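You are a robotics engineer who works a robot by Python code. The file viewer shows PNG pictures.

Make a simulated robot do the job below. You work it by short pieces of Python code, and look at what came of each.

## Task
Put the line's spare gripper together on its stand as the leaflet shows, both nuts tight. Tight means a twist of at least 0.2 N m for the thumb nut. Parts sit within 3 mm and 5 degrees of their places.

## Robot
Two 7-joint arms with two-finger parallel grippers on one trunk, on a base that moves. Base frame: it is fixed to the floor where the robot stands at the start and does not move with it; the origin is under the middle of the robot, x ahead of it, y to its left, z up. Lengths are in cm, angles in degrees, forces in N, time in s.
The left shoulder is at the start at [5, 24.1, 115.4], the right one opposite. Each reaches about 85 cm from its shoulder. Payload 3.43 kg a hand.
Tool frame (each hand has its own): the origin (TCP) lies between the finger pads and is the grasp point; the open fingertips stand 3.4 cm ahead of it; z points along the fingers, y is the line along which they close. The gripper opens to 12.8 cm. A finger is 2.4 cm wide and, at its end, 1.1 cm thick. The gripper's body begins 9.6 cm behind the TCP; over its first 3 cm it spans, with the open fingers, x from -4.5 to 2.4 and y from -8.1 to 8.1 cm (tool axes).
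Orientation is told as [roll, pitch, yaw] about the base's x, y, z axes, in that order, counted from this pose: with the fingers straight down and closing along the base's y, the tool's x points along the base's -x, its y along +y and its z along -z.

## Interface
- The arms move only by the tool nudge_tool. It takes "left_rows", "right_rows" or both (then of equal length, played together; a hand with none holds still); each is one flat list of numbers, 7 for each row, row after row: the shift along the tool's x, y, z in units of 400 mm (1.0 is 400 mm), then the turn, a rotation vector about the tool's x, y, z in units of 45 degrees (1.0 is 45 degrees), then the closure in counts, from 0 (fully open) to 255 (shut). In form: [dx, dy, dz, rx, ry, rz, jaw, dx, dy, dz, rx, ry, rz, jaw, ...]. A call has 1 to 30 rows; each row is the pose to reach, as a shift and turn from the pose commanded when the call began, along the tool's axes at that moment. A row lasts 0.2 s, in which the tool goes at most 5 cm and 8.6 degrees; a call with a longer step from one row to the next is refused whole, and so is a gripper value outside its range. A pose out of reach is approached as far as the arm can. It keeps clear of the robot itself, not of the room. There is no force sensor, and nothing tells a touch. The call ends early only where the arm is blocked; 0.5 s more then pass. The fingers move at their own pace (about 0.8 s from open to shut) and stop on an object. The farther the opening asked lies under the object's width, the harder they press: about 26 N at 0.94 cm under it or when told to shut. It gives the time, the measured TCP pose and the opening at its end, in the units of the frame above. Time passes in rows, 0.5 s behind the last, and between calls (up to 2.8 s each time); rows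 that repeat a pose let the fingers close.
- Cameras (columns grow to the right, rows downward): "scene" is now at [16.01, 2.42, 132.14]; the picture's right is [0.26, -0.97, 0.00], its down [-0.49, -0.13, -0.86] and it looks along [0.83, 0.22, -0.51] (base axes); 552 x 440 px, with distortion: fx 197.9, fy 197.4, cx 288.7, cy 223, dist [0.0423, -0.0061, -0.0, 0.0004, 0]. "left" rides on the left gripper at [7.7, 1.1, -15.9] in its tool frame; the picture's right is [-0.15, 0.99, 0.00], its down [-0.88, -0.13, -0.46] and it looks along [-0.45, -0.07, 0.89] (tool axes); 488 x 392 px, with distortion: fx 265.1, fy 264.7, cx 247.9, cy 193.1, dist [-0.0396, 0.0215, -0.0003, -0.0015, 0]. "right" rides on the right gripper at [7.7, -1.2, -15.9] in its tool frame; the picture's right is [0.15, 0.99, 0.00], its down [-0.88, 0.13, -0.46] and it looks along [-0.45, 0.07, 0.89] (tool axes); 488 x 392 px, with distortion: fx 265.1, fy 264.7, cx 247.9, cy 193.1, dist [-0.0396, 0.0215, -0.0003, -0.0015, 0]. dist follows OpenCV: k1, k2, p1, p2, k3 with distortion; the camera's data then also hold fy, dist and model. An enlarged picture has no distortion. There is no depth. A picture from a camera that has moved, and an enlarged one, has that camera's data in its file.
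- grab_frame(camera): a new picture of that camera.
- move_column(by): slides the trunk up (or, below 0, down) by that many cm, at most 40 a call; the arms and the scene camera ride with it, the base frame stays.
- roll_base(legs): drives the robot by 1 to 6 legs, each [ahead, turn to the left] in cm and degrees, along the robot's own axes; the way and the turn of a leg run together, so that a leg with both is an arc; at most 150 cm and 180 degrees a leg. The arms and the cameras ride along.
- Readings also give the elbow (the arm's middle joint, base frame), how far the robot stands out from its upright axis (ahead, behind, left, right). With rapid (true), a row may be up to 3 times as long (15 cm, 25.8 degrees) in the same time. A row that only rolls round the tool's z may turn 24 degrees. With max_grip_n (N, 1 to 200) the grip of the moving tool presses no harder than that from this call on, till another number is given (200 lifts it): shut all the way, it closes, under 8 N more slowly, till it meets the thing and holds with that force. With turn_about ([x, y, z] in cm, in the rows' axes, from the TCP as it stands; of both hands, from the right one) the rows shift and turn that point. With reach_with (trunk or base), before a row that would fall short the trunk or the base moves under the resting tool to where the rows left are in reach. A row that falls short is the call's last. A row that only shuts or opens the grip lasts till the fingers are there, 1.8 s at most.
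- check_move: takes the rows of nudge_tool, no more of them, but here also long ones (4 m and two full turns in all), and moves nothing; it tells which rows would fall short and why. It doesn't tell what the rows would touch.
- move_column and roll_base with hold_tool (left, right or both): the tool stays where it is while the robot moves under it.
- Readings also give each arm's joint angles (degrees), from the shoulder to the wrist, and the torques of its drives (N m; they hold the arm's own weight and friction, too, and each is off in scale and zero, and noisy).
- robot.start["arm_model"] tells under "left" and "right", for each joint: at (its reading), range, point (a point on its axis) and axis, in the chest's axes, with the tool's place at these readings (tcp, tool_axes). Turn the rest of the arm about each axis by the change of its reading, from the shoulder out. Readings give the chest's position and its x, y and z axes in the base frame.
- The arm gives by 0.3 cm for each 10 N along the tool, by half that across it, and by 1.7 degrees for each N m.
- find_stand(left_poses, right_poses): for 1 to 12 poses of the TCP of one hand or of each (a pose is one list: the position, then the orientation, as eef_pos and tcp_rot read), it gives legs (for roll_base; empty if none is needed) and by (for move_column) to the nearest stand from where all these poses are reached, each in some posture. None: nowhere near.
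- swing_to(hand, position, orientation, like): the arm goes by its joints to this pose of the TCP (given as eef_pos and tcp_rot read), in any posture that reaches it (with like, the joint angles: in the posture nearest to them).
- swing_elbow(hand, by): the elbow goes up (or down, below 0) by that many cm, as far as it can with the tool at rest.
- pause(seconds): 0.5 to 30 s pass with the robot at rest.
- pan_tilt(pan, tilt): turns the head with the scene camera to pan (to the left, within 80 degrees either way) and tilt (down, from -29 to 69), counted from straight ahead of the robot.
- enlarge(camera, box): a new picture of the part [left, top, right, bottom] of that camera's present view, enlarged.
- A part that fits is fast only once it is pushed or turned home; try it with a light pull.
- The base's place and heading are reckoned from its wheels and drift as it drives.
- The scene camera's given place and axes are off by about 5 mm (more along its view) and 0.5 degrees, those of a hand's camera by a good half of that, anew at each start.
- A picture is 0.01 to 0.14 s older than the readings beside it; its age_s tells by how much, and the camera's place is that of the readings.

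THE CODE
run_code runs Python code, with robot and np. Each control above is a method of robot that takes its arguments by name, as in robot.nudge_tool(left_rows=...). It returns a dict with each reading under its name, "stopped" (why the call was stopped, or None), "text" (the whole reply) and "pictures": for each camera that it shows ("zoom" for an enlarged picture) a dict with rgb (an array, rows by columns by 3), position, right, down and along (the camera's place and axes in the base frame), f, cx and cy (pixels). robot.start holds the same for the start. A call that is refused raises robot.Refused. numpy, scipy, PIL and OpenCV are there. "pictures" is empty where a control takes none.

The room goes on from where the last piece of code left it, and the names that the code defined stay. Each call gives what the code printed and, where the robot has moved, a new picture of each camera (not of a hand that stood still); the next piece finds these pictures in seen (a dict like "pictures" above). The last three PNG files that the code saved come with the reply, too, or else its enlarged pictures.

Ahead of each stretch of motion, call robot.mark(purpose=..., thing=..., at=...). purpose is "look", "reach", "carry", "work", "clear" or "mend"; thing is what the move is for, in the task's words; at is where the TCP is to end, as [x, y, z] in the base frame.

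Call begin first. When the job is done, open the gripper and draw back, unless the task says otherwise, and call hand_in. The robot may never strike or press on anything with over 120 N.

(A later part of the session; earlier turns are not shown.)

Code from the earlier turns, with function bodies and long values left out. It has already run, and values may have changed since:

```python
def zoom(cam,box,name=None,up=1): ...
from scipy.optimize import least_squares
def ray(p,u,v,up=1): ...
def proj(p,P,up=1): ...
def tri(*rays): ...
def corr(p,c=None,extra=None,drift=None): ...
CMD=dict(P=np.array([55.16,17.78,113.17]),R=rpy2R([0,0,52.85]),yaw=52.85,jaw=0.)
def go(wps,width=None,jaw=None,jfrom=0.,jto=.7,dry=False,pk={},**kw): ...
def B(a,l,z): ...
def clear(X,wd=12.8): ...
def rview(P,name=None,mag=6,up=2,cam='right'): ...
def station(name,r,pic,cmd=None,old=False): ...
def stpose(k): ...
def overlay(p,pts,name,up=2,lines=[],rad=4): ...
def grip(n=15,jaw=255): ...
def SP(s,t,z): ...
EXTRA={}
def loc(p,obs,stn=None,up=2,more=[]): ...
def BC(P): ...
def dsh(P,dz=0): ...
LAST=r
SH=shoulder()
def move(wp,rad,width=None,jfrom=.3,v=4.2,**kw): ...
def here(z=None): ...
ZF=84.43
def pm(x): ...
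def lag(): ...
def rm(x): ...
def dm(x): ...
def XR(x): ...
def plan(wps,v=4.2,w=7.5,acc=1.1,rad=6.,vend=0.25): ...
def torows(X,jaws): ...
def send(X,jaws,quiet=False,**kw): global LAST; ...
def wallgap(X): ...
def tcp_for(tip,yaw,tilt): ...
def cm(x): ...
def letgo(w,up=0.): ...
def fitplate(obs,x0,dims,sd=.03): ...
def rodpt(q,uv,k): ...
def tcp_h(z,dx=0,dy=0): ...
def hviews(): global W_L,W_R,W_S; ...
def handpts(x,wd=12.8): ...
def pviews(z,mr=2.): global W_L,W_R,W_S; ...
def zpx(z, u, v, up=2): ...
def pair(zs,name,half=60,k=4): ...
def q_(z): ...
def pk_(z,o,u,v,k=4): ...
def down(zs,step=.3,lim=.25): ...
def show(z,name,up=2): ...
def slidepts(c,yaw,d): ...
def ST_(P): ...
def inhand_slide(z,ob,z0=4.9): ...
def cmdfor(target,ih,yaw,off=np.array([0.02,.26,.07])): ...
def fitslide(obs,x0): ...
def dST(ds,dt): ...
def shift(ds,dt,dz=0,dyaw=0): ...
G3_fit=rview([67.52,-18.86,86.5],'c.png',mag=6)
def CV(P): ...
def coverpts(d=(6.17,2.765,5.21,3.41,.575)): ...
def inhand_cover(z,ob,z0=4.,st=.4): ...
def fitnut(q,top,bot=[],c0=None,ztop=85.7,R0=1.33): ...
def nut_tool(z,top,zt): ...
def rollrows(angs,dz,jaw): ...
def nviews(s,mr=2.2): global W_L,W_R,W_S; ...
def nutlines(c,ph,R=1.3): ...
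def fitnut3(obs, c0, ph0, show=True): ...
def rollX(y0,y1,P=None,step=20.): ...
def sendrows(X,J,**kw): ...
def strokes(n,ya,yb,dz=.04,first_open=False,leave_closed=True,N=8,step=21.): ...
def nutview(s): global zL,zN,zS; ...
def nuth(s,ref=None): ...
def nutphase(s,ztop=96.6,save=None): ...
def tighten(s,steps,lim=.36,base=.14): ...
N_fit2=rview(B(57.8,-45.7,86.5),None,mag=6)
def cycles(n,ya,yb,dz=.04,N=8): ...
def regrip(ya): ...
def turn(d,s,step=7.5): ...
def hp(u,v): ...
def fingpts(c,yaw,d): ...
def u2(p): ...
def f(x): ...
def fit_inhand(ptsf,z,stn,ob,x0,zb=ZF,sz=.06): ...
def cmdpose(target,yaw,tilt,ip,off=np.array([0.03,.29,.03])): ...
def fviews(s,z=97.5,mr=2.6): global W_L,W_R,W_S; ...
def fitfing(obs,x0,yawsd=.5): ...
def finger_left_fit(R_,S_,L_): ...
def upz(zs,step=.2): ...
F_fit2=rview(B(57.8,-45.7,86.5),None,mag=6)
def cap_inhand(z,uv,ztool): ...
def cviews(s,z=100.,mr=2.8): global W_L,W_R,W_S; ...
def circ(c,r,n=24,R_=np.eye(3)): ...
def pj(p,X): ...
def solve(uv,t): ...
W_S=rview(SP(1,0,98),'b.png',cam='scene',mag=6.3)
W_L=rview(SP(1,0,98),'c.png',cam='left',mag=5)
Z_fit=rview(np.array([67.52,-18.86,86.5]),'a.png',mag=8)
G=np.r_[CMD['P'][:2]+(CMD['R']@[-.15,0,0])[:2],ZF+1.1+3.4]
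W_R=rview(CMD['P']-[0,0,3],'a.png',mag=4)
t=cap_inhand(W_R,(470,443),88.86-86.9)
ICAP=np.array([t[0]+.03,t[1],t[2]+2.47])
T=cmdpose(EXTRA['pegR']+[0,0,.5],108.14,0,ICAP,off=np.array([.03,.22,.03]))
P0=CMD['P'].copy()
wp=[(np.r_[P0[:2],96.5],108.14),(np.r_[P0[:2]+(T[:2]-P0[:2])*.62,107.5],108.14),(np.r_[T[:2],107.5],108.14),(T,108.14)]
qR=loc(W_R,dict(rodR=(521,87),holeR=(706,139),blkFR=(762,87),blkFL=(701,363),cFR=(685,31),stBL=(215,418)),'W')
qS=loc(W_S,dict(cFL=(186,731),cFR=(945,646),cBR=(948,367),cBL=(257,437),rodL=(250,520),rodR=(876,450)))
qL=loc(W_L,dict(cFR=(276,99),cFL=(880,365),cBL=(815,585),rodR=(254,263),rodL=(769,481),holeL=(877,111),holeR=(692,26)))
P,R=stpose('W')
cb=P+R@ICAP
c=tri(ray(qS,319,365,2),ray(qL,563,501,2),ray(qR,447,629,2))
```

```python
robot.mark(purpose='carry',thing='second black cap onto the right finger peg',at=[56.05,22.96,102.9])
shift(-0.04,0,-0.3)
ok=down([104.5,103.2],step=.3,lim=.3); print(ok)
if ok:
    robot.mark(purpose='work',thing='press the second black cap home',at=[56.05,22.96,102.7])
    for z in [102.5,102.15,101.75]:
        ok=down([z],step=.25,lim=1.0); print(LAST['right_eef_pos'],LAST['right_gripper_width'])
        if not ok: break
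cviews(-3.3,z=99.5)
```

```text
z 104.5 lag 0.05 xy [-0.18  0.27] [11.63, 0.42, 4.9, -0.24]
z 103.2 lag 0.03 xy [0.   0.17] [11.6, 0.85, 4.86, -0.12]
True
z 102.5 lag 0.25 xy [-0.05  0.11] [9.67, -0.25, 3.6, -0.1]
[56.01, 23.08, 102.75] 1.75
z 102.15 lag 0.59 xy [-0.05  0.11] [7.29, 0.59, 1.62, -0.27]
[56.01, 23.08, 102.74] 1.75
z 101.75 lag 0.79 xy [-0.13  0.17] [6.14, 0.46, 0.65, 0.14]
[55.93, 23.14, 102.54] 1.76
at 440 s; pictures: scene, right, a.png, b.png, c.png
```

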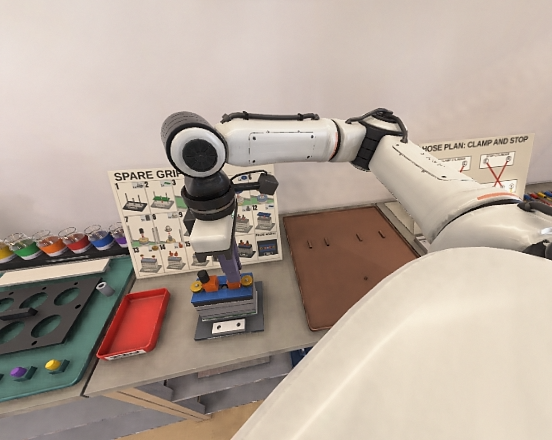

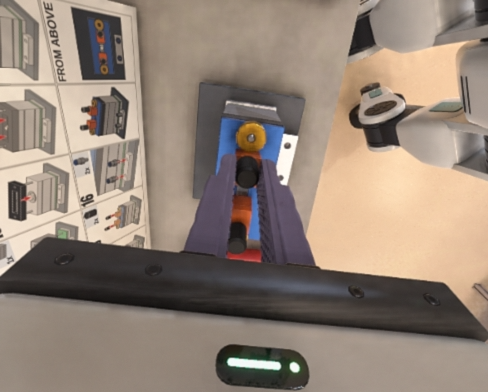

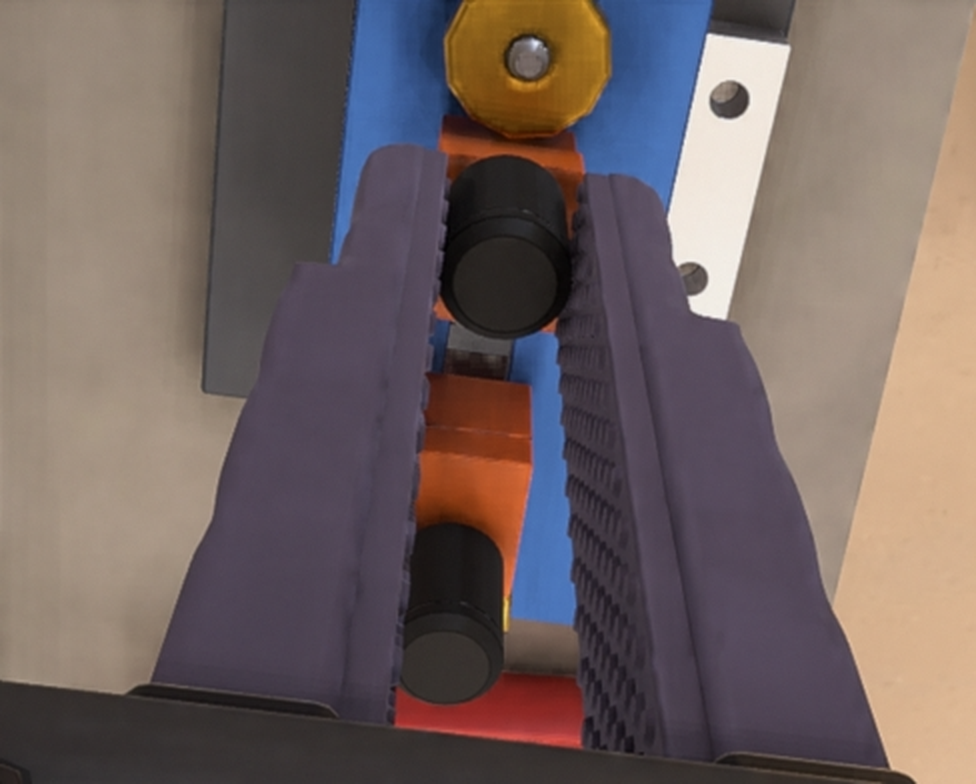

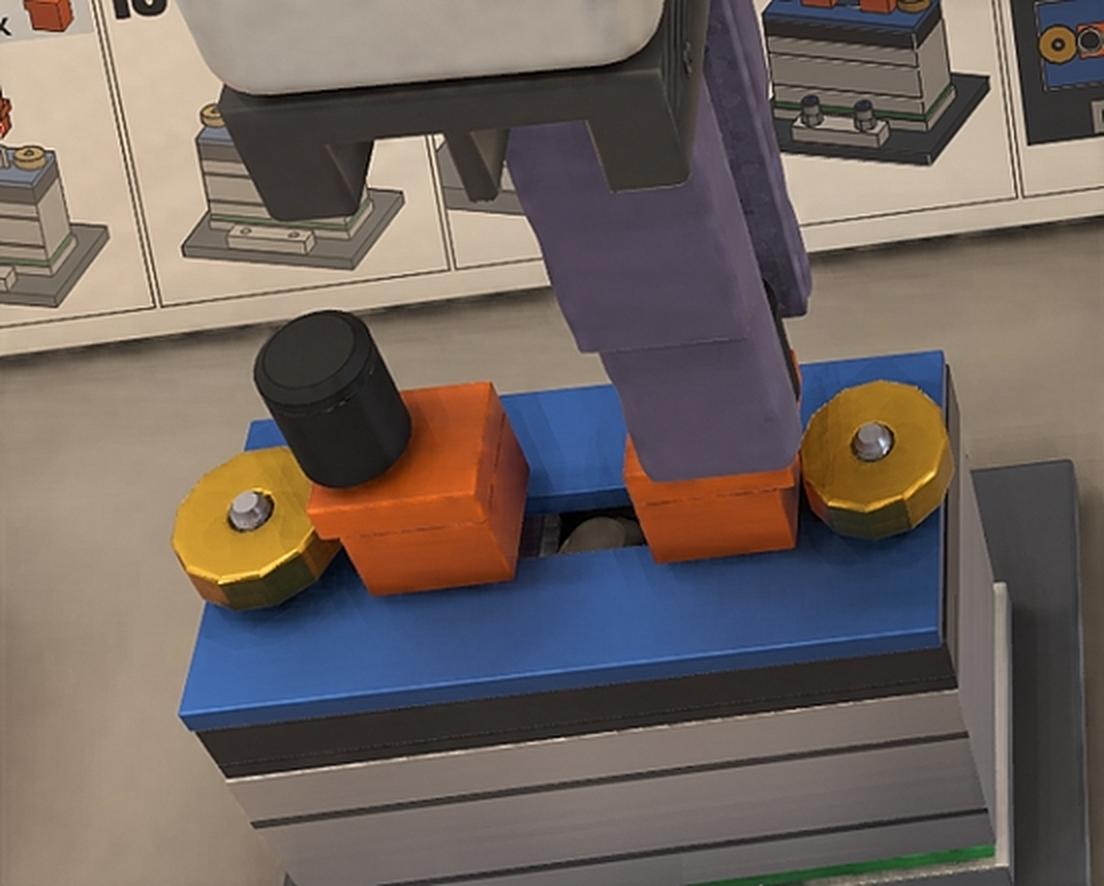

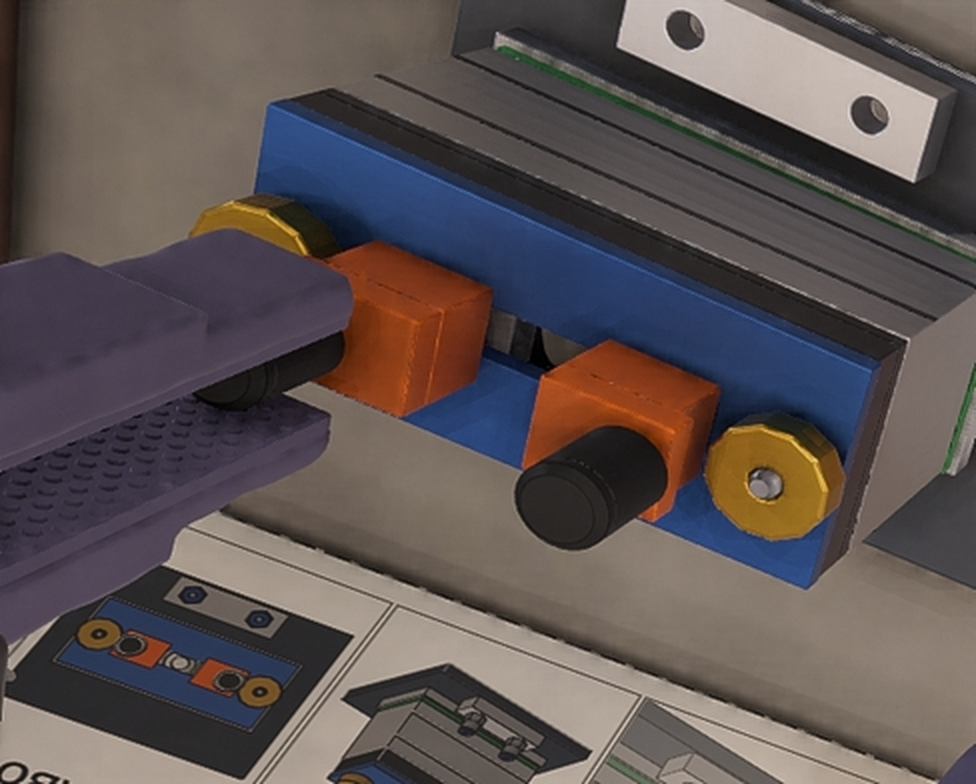

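```python
W_S0=W_S; W_L0=W_L
robot.mark(purpose='work',thing='light pull on the second black cap',at=[56.05,22.96,103.0])
upz([102.95],step=.4); print(LAST['right_eef_pos'])
cviews(-3.3,z=99.5)
```

```text
z 102.95 lag -0.06 [12.21, 0.79, 5.49, -0.82]
[55.97, 23.26, 102.89]
at 441 s; pictures: scene, right, a.png, b.png, c.png
```

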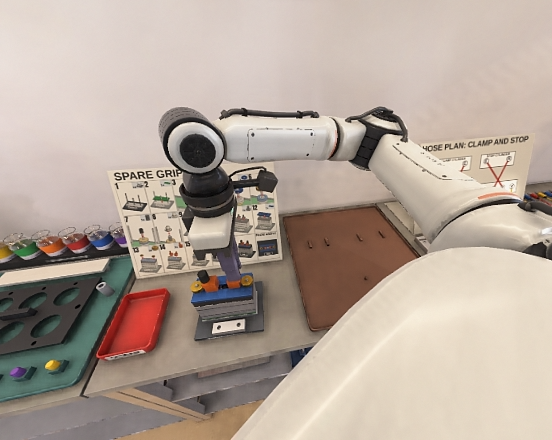

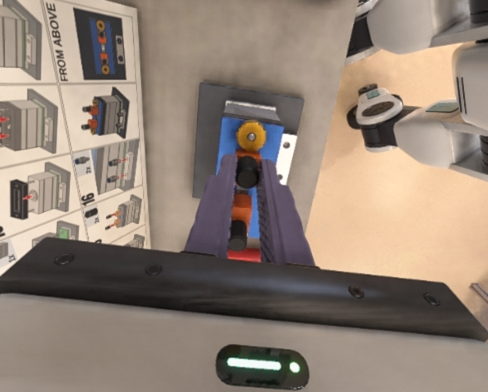

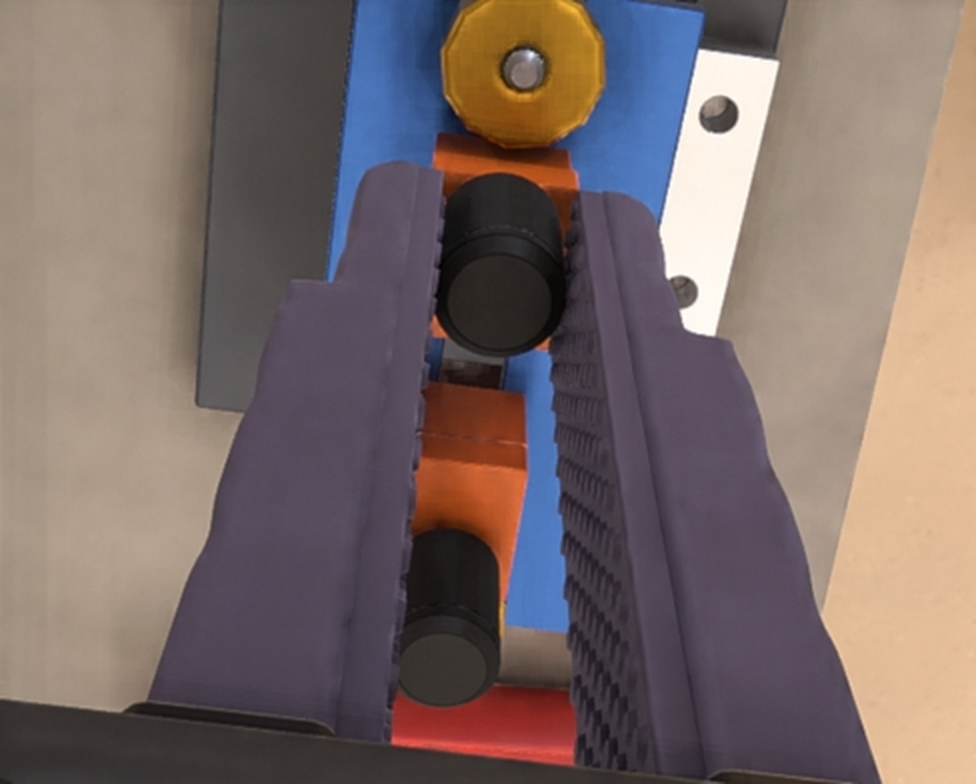

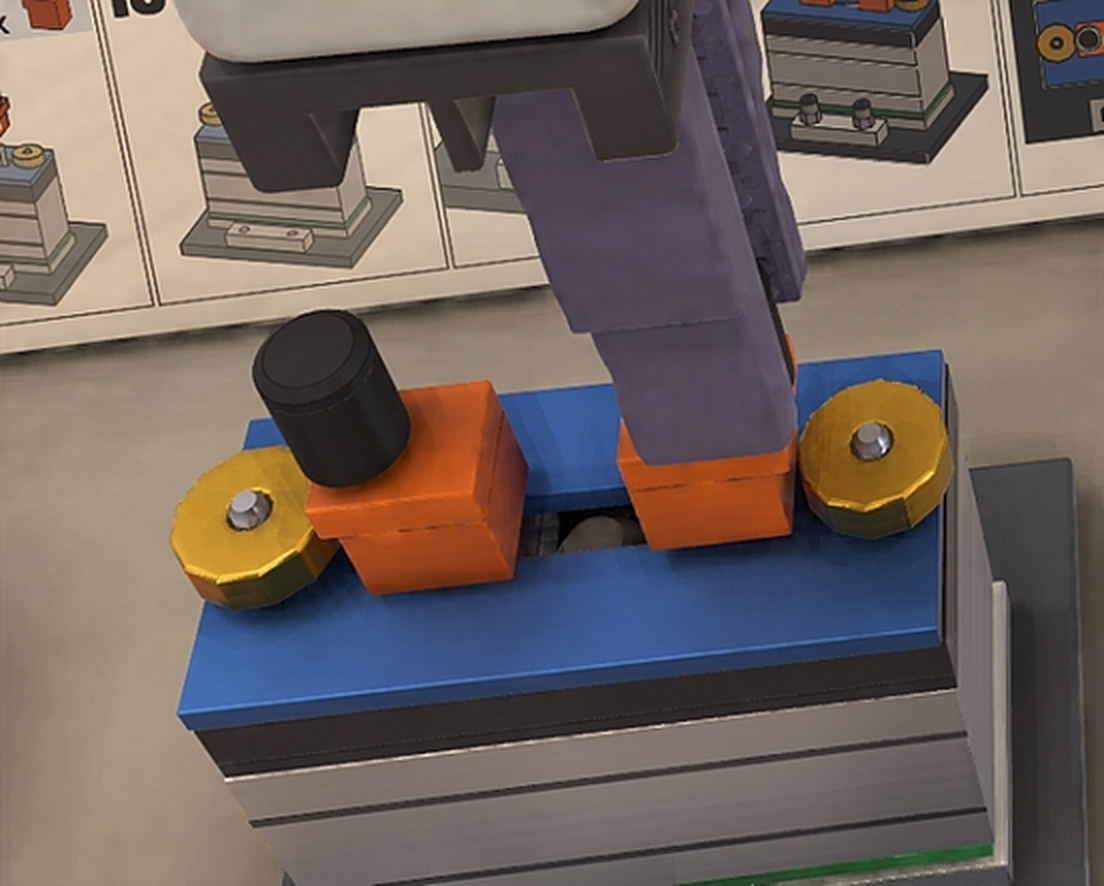

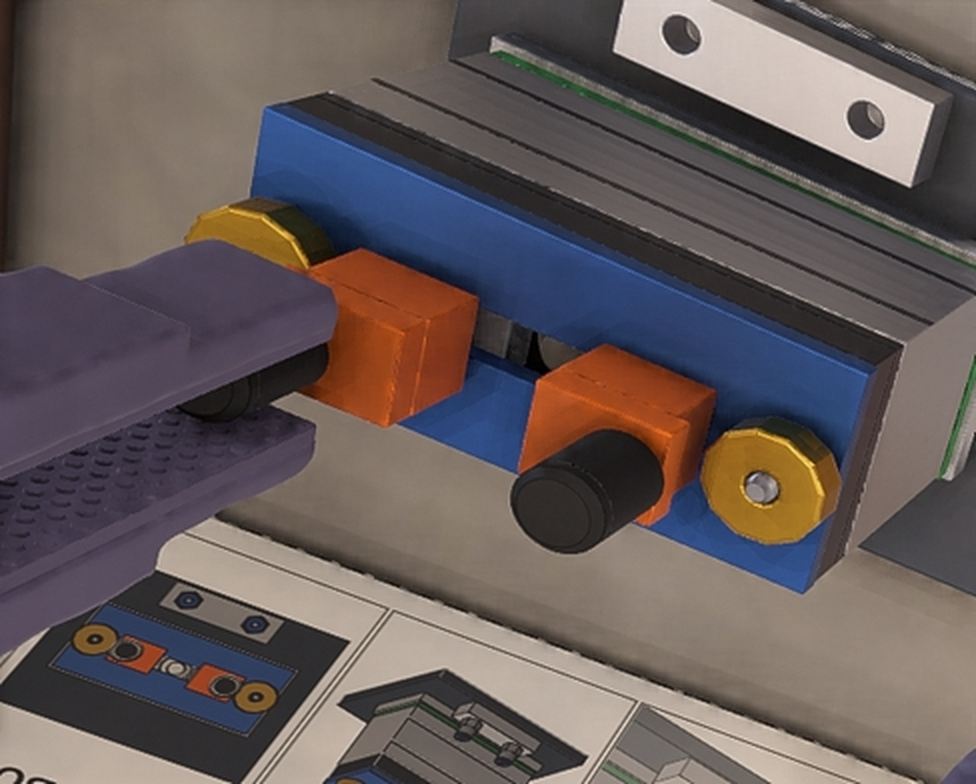

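```python
robot.mark(purpose='work',thing='press cap and finger back to the stop',at=[56.05,22.96,102.3])
ok=down([102.2],step=.3,lim=.8); print(LAST['right_eef_pos'])
robot.mark(purpose='clear',thing='second black cap',at=[56.05,22.96,102.55])
letgo(3.2,up=.35); print(LAST['right_eef_pos'],LAST['right_gripper_width'])
W_R=rview(SP(0,0,98),'a.png',mag=2.6); W_S=rview(SP(0,0,97.5),'b.png',cam='scene',mag=7); W_L=rview(SP(0,0,97.5),'c.png',cam='left',mag=5); station('W',LAST,W_R,CMD)
```

```text
z 102.2 lag 0.24 xy [-0.16  0.21] [9.95, -0.01, 3.12, -0.37]
[55.9, 23.18, 102.44]
[55.91, 23.2, 102.45] 3.24
at 443 s; pictures: scene, right, a.png, b.png, c.png
```

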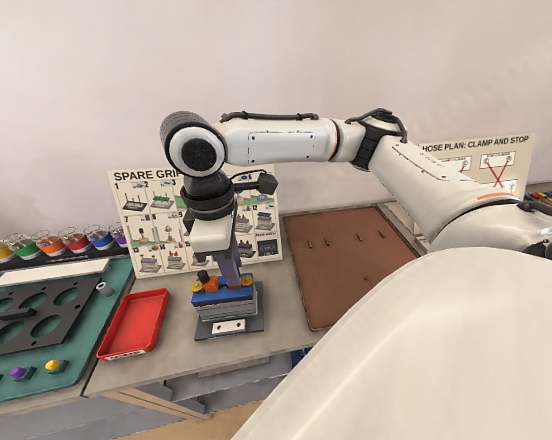

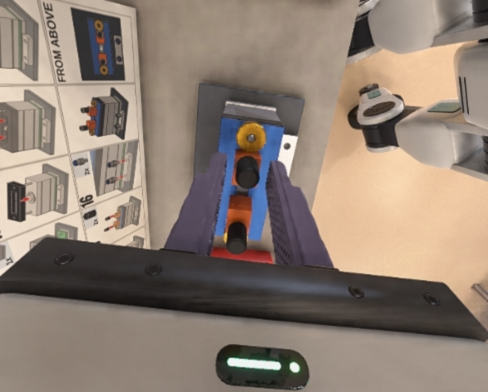

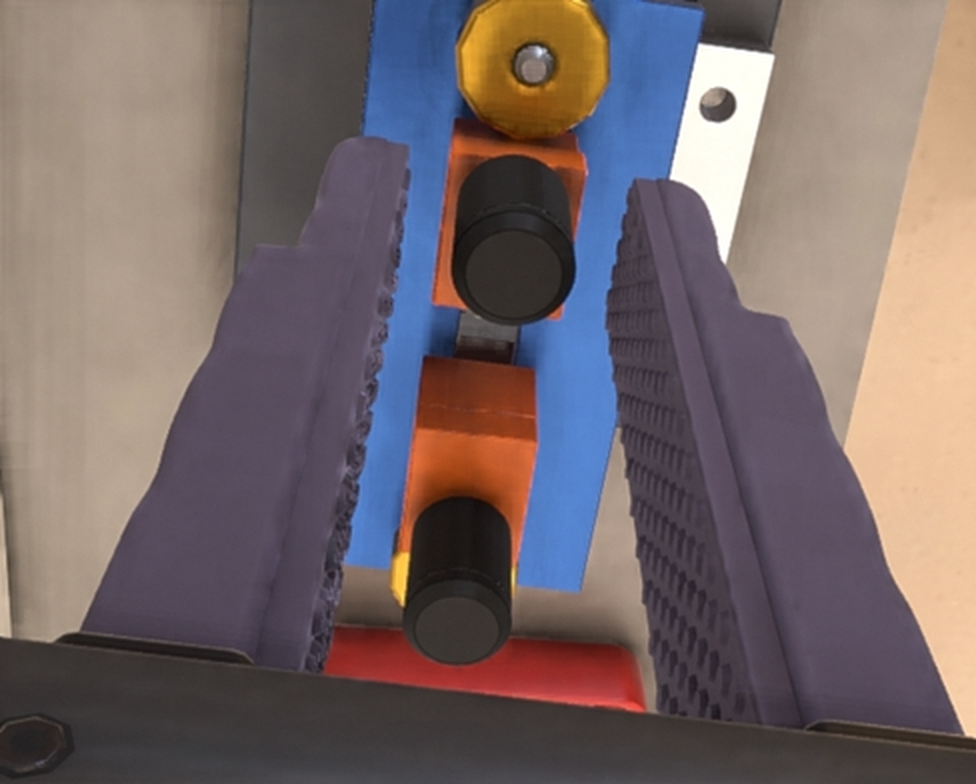

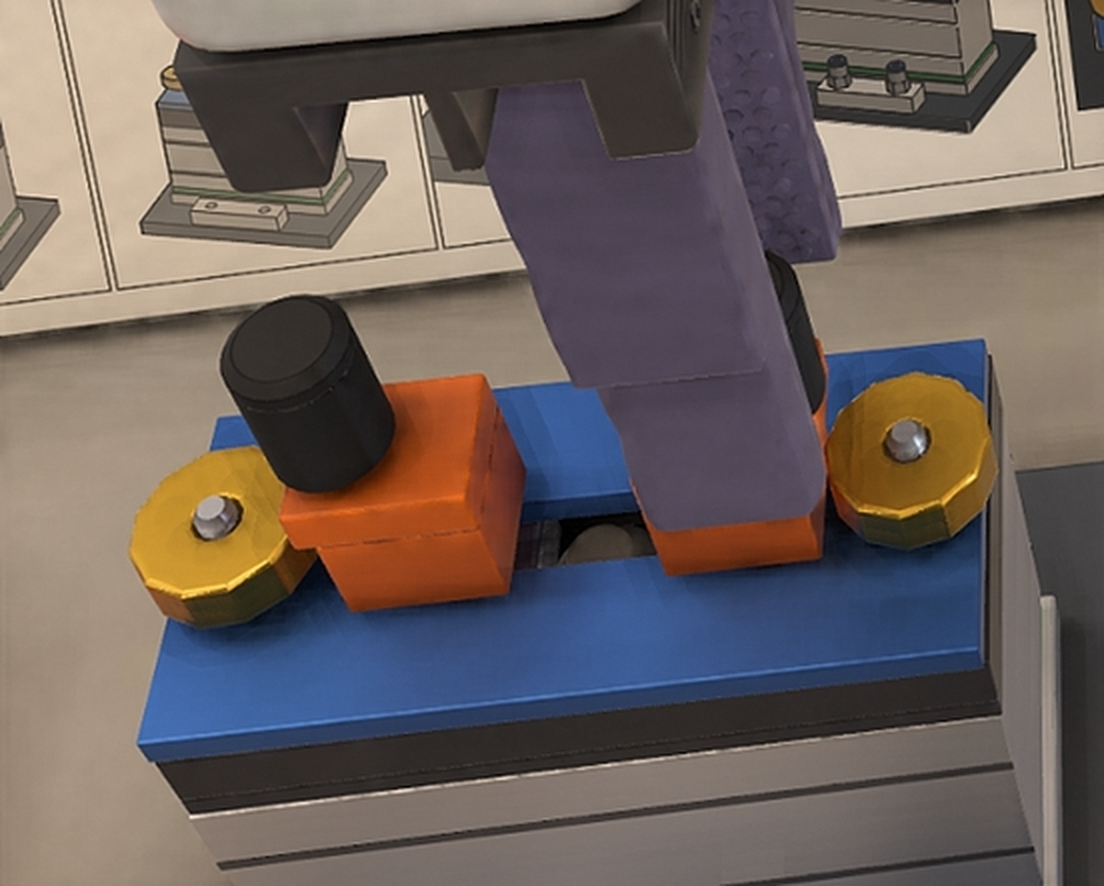

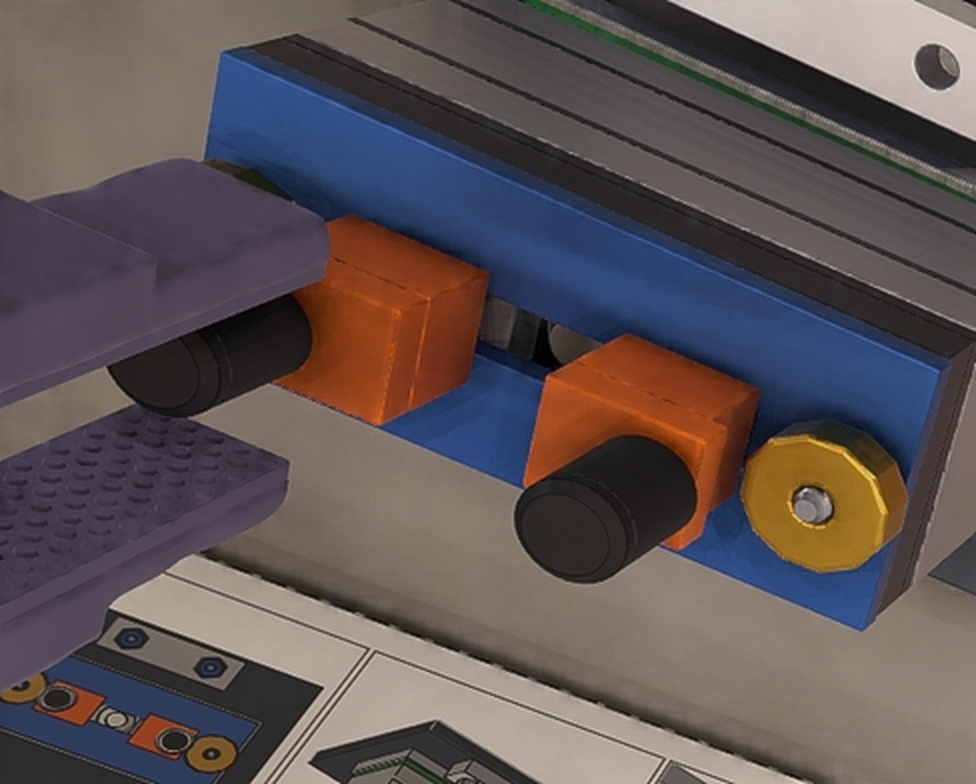

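```python
qR=loc(W_R,dict(rodR=(534,68),holeR=(717,104),blkFR=(774,54),cFR=(703,9),cFL=(581,592)),'W')
qS=loc(W_S,dict(cFL=(138,743),cFR=(982,648),cBR=(984,339),cBL=(218,417),rodL=(210,508),rodR=(905,433)))
qL=loc(W_L,dict(cFR=(222,52),cFL=(941,369),cBL=(863,631),rodL=(808,507),holeL=(937,66)))
def T3(nm,*a):
    c=tri(*[ray(q,*uv,2) for q,uv in a]); print(nm,np.round(ST_(c[0]),2),c[1])
T3('capL',(qS,(283,338)),(qL,(564,530)),(qR,(457,627)))
T3('capR',(qL,(155,366)),(qR,(514,272)))
T3('L in top front',(qS,(468,502)),(qL,(546,377)),(qR,(537,443)))
T3('L in bot front',(qS,(509,595)),(qL,(627,334)),(qR,(534,367)))
T3('L out bot front',(qS,(352,611)),(qL,(758,390)))
T3('R in bot front',(qS,(669,576)),(qL,(489,271)))
T3('R out bot front',(qS,(822,560)),(qL,(350,213)))
T3('R in top front',(qL,(402,312)),(qR,(560,320)))
zt=zoom('right',[70,5,130,85],'a.png',2)
```

```text
right loc [ 0.12  0.12  0.   -0.01  0.   -0.06] res [-0.6  0.2  0.2  0.1 -0.   0.1  0.6 -0.  -0.6 -0.3]
W true [ 56.07  23.27 102.45] true-cmd [ 0.01  0.3  -0.1 ] [-0.07  0.21 -0.32]
scene loc [-0.06 -0.04  0.    0.01  0.01  0.02] res [-0.1  0.2 -1.   0.3  0.8  0.1  0.   0.1  0.2  0.  -0.1 -1. ]
left loc [-0.04 -0.01  0.03 -0.03  0.01 -0.01] res [ 0.  -0.2 -0.6 -0.4  0.6 -0.5 -0.   0.8  0.   0.5]
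capL [  2.99   0.05 100.89] [0.036, 0.03, 0.021]
capR [ -3.36   0.07 100.88] [0.023, 0.023]
L in top front [ 1.03 -1.01 98.  ] [0.075, 0.059, 0.036]
L in bot front [ 1.04 -1.   95.24] [0.038, 0.038, 0.007]
L out bot front [ 3.39 -1.01 95.3 ] [0.025, 0.025]
R in bot front [-1.39 -1.04 95.26] [0.001, 0.001]
R out bot front [-3.74 -1.06 95.28] [0.026, 0.026]
R in top front [-1.35 -1.02 98.01] [0.005, 0.005]
at 443 s; pictures: a.png
```

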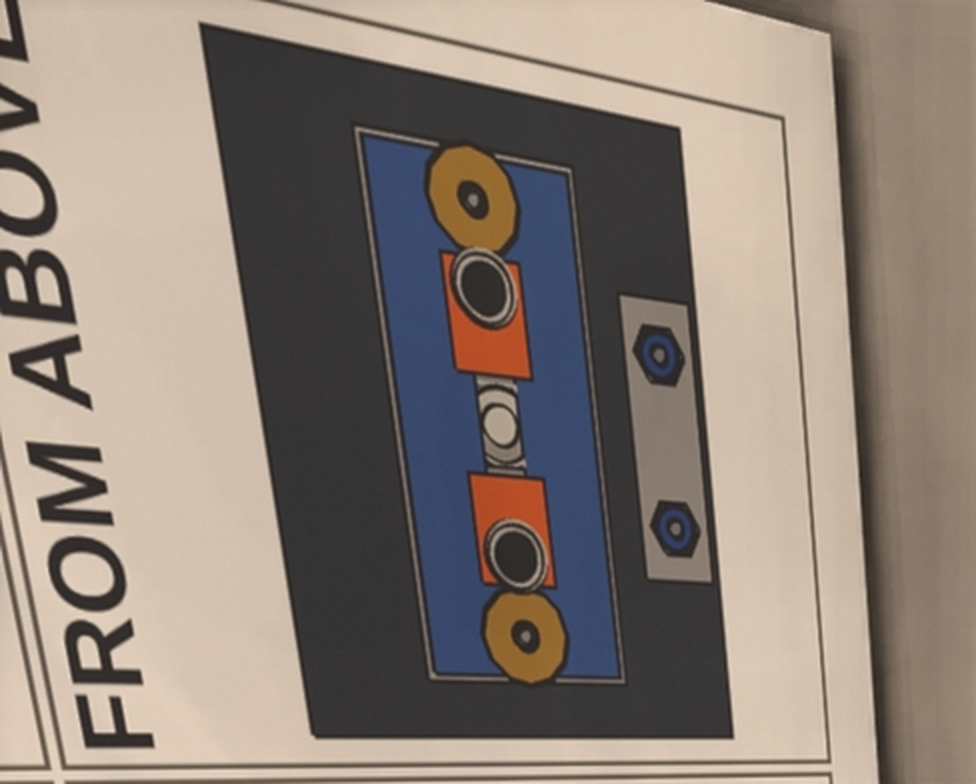

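```python
import cv2
src=np.array([(354,125),(573,168),(625,685),(430,681)],np.float32); dst=np.array([(-6.4,2.96),(-6.4,-2.96),(6.4,-2.96),(6.4,2.96)],np.float32)
Hh=cv2.getPerspectiveTransform(src,dst)
def hp(*uv): return np.round(cv2.perspectiveTransform(np.array([uv],np.float32),Hh)[0],2)
print('rods',hp((473,200),(526,636)),'caps',hp((484,287),(517,555)),'inner',hp((455,370),(532,381),(469,472),(544,479)),'cone',hp((500,427)))
print('fits',hp((659,355),(676,528)))
print('hex R',hp((633,352),(643,324),(669,328),(686,359),(675,387),(649,383)))
print('hex L',hp((650,527),(660,500),(685,501),(701,531),(691,557),(666,555)))
for nm in ['G3_fit','N_fit2','F_fit2']: print(nm, globals()[nm]['rgb'].shape, globals()[nm].get('cam'), globals()[nm]['position'])
show(G3_fit,'a.png'); show(N_fit2,'b.png'); show(F_fit2,'c.png')
```

```text
rods [[-5.24  0.02]
 [ 5.17 -0.03]] caps [[-3.29 -0.  ]
 [ 3.11 -0.04]] inner [[-1.26  1.1 ]
 [-1.22 -1.08]
 [ 1.15  1.07]
 [ 1.15 -1.11]] cone [[-0.02  0.01]]
fits [[-2.26 -5.06]
 [ 2.13 -5.12]]
hex R [[-2.25 -4.25]
 [-2.97 -4.64]
 [-2.97 -5.46]
 [-2.25 -5.92]
 [-1.51 -5.49]
 [-1.53 -4.66]]
hex L [[ 2.15 -4.27]
 [ 1.43 -4.67]
 [ 1.4  -5.49]
 [ 2.16 -5.94]
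 [ 2.87 -5.53]
 [ 2.86 -4.71]]
G3_fit (392, 488, 3) right [ 74.15 -18.79 105.17]
N_fit2 (392, 488, 3) right [ 80.07 -21.58 105.95]
F_fit2 (392, 488, 3) right [ 71.24 -17.46 105.15]
at 443 s; pictures: a.png, b.png, c.png
```

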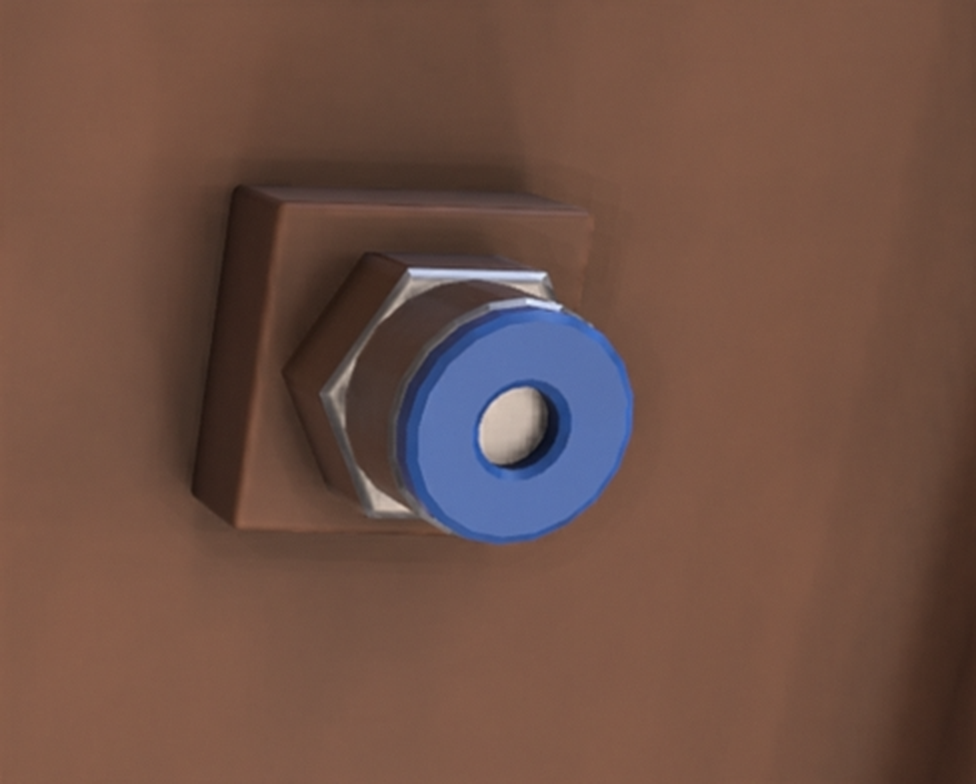

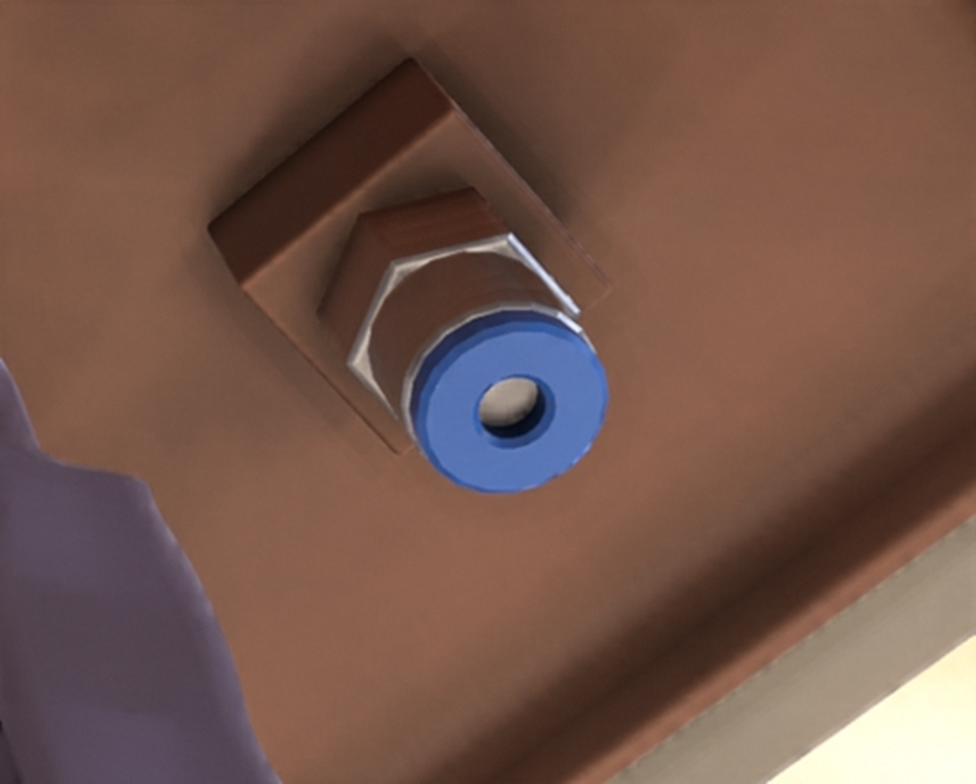

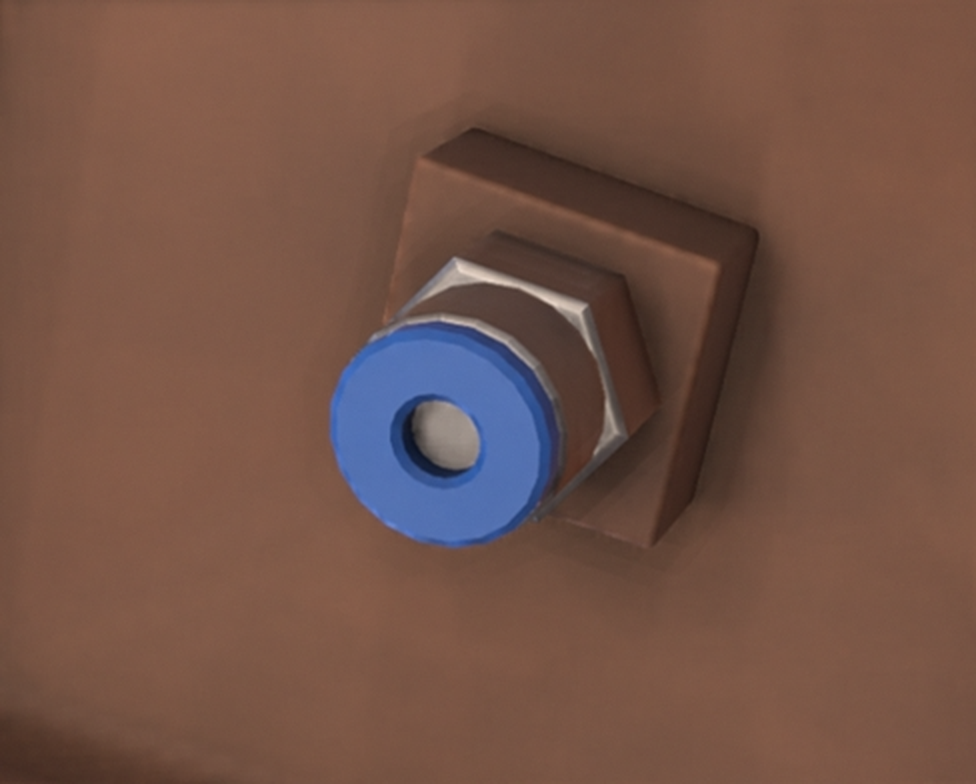

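```python
def fitmodel(p,keys):
    x,y,a,R,zb,zh,zt,hs,ah=p; o=[]
    for k in keys:
        if k=='top': o.append([x,y,zt])
        elif k[0] in 'tb':
            an=np.radians(a+60*int(k[1])); o.append([x+R*np.cos(an),y+R*np.sin(an),zh if k[0]=='t' else zb])
        else:
            an=np.radians(ah+45+90*int(k[1])); o.append([x+hs*2**.5*np.cos(an),y+hs*2**.5*np.sin(an),zb if k[0]=='H' else ZF])
    return np.array(o)
# vertex 0 points along +t (away from the robot)
o1=[(G3_fit,dict(top=(523,429),t0=(321,393),t5=(408,269),t4=(546,273),t1=(367,514),b0=(284,374),b5=(368,253),b1=(331,488),H3=(281,204),H0=(236,527),H2=(594,212),F3=(238,186),F0=(193,492))),
    (Z_fit,dict(t0=(741,349),t5=(868,237),t1=(748,467),b0=(620,296),b5=(746,187),b1=(629,410),H3=(668,132),H0=(518,443),F3=(526,75),F0=(383,374)))]
o2=[(N_fit2,dict(top=(514,412),t0=(391,264),t5=(511,235),t4=(579,313),t1=(349,364),b0=(360,214),b5=(471,187),b1=(319,313),H3=(455,105),H0=(244,287),H2=(611,290),H1=(399,454),F3=(413,58),F0=(208,229))),
    (F_fit2,dict(top=(437,441),t5=(456,259),t4=(586,305),t3=(627,435),t2=(536,519),b5=(497,232),b4=(622,275),b3=(661,405),H3=(421,158),H2=(718,265),H1=(651,547),F3=(473,128),F2=(760,234),F1=(693,500)))]
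def fitfit(obs,x0):
    def f(p):
        o=[]
        for i,(z,ob) in enumerate(obs):
            q=corr(z,None,np.r_[p[9+3*i:12+3*i],0,0,0]); o.append(((proj(q,fitmodel(p[:9],list(ob)),2)-np.array(list(ob.values())))/3).ravel())
        o.append(p[9:]/.08); return np.concatenate(o)
    r=least_squares(f,np.r_[x0,np.zeros(3*len(obs))],loss='soft_l1'); print(np.round(r.x,2),'rms',np.sqrt(np.mean(r.fun**2))*3); return r.x[:9]
FT1=fitfit(o1,[67.5,-18.9,18,.83,85.4,86.2,87.6,1,18]); c2=B(57.8,-45.7,0)
FT2=fitfit(o2,[c2[0],c2[1],18,.83,85.4,86.2,87.6,1,18]); print(c2)
```

```text
[ 67.69 -18.86  21.56   0.78  85.56  86.45  87.65   0.93  21.25  -0.01  -0.07  -0.04   0.     0.09   0.02] rms 1.6057107365858494
[ 79.26 -27.13  21.17   0.27  84.05  83.76  83.34   0.32  21.2   -0.13  -9.54   0.09  -2.11  -0.07  31.31] rms 166.28894798366616
[ 69.53 -24.39   0.  ]
at 443 s; pictures: none, as the robot has not moved
```

```python
o2[1]=(F_fit2,dict(top=(437,441),t2=(456,259),t1=(586,305),t0=(627,435),t5=(536,519),b2=(497,232),b1=(622,275),b0=(661,405),H1=(421,158),H0=(718,265),H3=(651,547),F1=(473,128),F0=(760,234),F3=(693,500)))
FT2=fitfit(o2,[c2[0],c2[1],21,.8,85.5,86.4,87.6,.93,21])
for F in (FT1,FT2):
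    for z in (88.9,89.2,90,91,92,93): print(z,np.round(dsh(np.r_[F[:2],z]),1),end=' | ')
    print()
print(LAST['chest position'],LAST['trunk travel left (down, up)'],LAST['right_joint angles'])
zs=rview(SP(0,-4,87),'a.png',cam='scene',mag=7); zl=rview(SP(0,-5,87),'b.png',cam='left',mag=8)
zf=zoom('right',[80,130,135,200],'c.png',2)
```

```text
[ 69.66 -24.33  21.5    0.78  85.56  86.47  87.67   0.93  21.22   0.04   0.27  -0.01   0.1    0.03   0.04] rms 2.070530604809999
88.9 [26.2] | 89.2 [26.1] | 90 [25.8] | 91 [25.5] | 92 [25.2] | 93 [25.] | 
88.9 [30.] | 89.2 [29.9] | 90 [29.7] | 91 [29.4] | 92 [29.2] | 93 [28.9] | 
[22.42, 0.07, 120.65] [-37.7, 2.4] [91.0, 37.4, -80.6, 115.1, 95.2, -98.6, 23.2]
at 443 s; pictures: a.png, b.png, c.png
```

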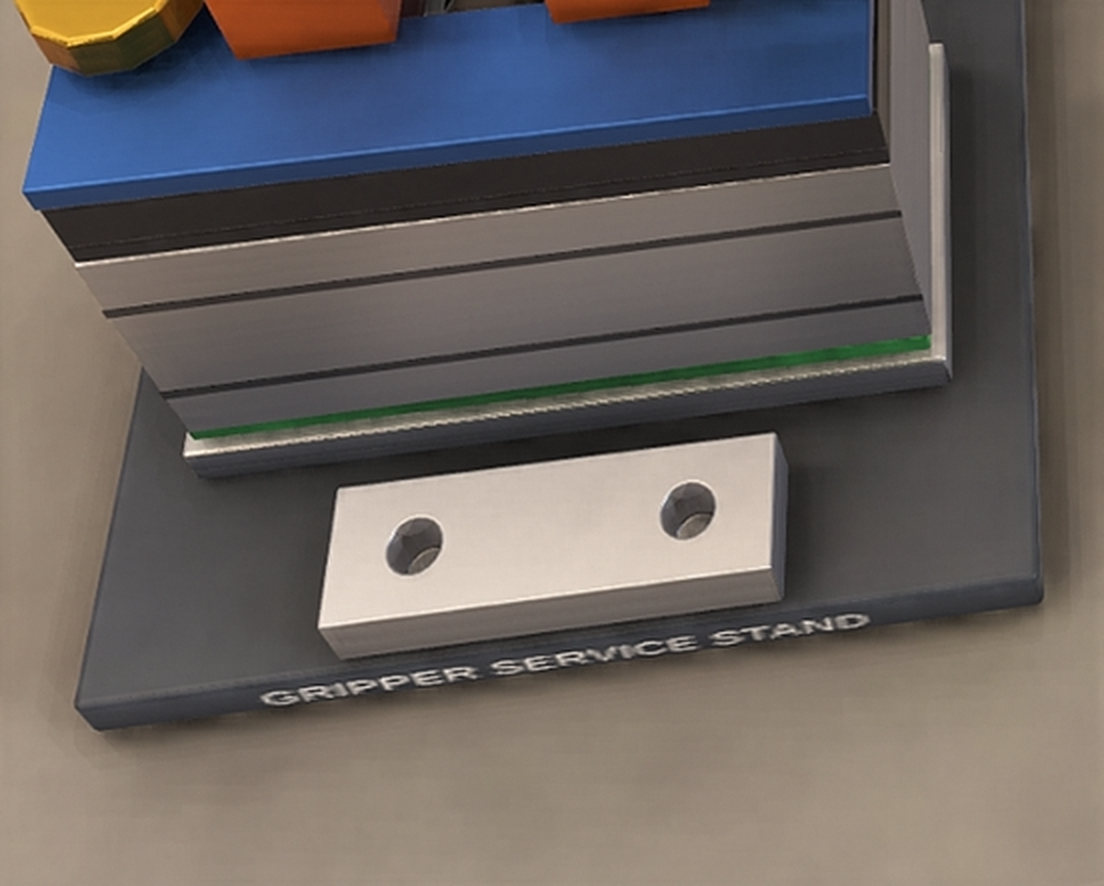

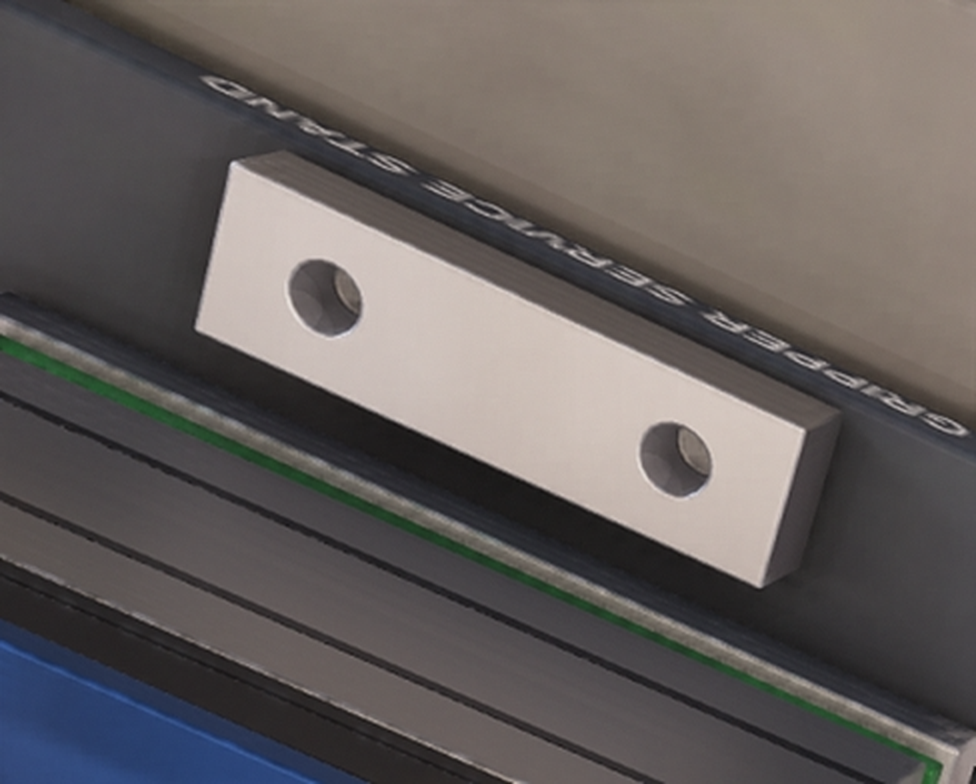

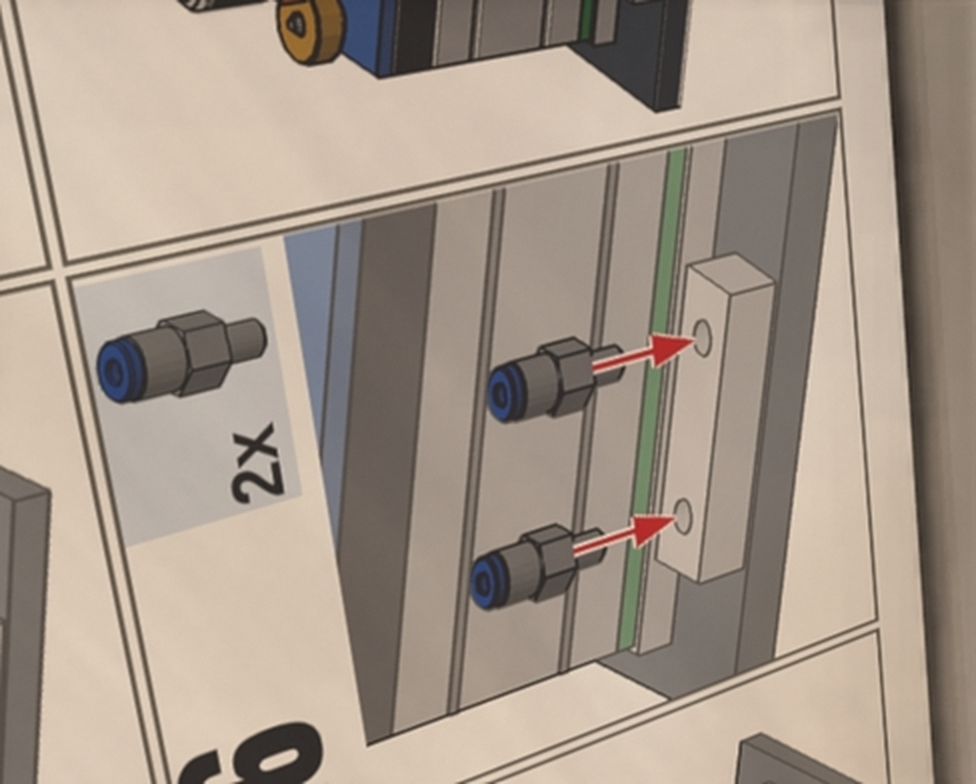

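```python
def dw(X): return np.array([np.linalg.norm(x[:3]-23.6*XR(x)[:,2]-SH) for x in np.atleast_2d(X)])
TL=-7.
def fitgrasp(F,yaw,off=np.array([-.08,.18,-.03])):
    R=XR([0,0,0,yaw,TL]); return np.r_[F[:2],86.4]-2.94*R[:,2]-off
G=fitgrasp(FT1,81.5); H=G+[0,0,2.8]; print(G,XR([0,0,0,18.14,TL])[:,2])
P0=CMD['P'].copy()
wp=[(np.r_[P0[:2],106.],108.14,0),(np.array([71,2,103.]),97,-3),(np.r_[G[:2],95.5],81.5,TL),(H,81.5,TL)]
X,j=go(wp,dry=True,width=3.0,pk=dict(rad=[1.8,10,2.5],v=4.2)); print(np.c_[np.round(X,1),np.round(dw(X),1)]); print(clear(X,6),wallgap(X))
print(robot.check_move(right_rows=torows(X,j))['text'])
```

```text
[ 67.72 -19.4   89.35] [ 0.12  0.04 -0.99]
[[ 56.1  23.  103.3 108.1   0.   35.8]
 [ 56.1  22.9 105.  108.1  -0.   36. ]
 [ 57.5  21.  105.7 107.1  -0.3  34.8]
 [ 59.6  18.  105.3 105.5  -0.7  32.8]
 [ 61.9  14.8 104.8 103.8  -1.2  31.1]
 [ 64.2  11.6 104.4 102.1  -1.6  29.8]
 [ 66.4   8.4 103.9 100.4  -2.1  28.9]
 [ 68.2   4.9 103.2  98.4  -2.6  28.1]
 [ 69.4   1.2 102.4  96.1  -3.2  27.3]
 [ 69.9  -2.6 101.3  93.6  -3.9  26.2]
 [ 69.7  -6.3 100.1  91.   -4.6  25.2]
 [ 69.2 -10.1  98.8  88.3  -5.3  24.4]
 [ 68.6 -13.8  97.5  85.6  -5.9  24.3]
 [ 68.1 -17.2  96.3  83.1  -6.6  24.9]
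 [ 67.8 -19.1  94.6  81.7  -6.9  25.6]
 [ 67.7 -19.4  92.9  81.5  -7.   26. ]
 [ 67.7 -19.4  92.1  81.5  -7.   26.2]]
15.4 22.8
every row is in reach
at 443 s; pictures: scene
```

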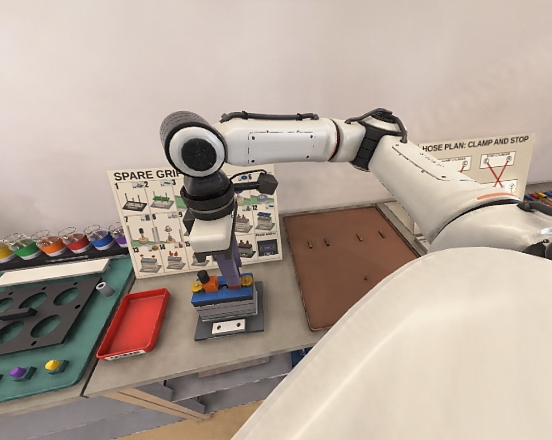

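```python
robot.mark(purpose='reach',thing='first blue-topped fitting',at=G.tolist())
move(wp,[1.8,10,2.5],width=2.8,jfrom=.4)
W_R=rview(np.r_[FT1[:2],86.5],'a.png',mag=4); station('W',LAST,W_R,CMD)
S1=rview(SP(0,-1,95),'b.png',cam='scene',mag=5); L1=rview(SP(0,-1,95),'c.png',cam='left',mag=3.6)
```

```text
rows 17 leaflet 15.4 dmin 24.1 dmax 36.0 every row is in reach
t 447.0 cmd [ 67.72 -19.4   92.15] 81.50 meas-cmd [ 0.07  0.19 -0.11] [-0.11 -0.08 -0.01] w 2.82 
   q [89.0, 145.8, -102.2, 137.8, 85.2, -75.2, -36.9] tq [-4.26, 0.06, 3.89, 0.75, 0.05, 0.03, 0.15] chest [22.51, -0.02, 120.69] elbow [45.01, -41.39, 120.7]
at 447 s; pictures: scene, right, a.png, b.png, c.png
```

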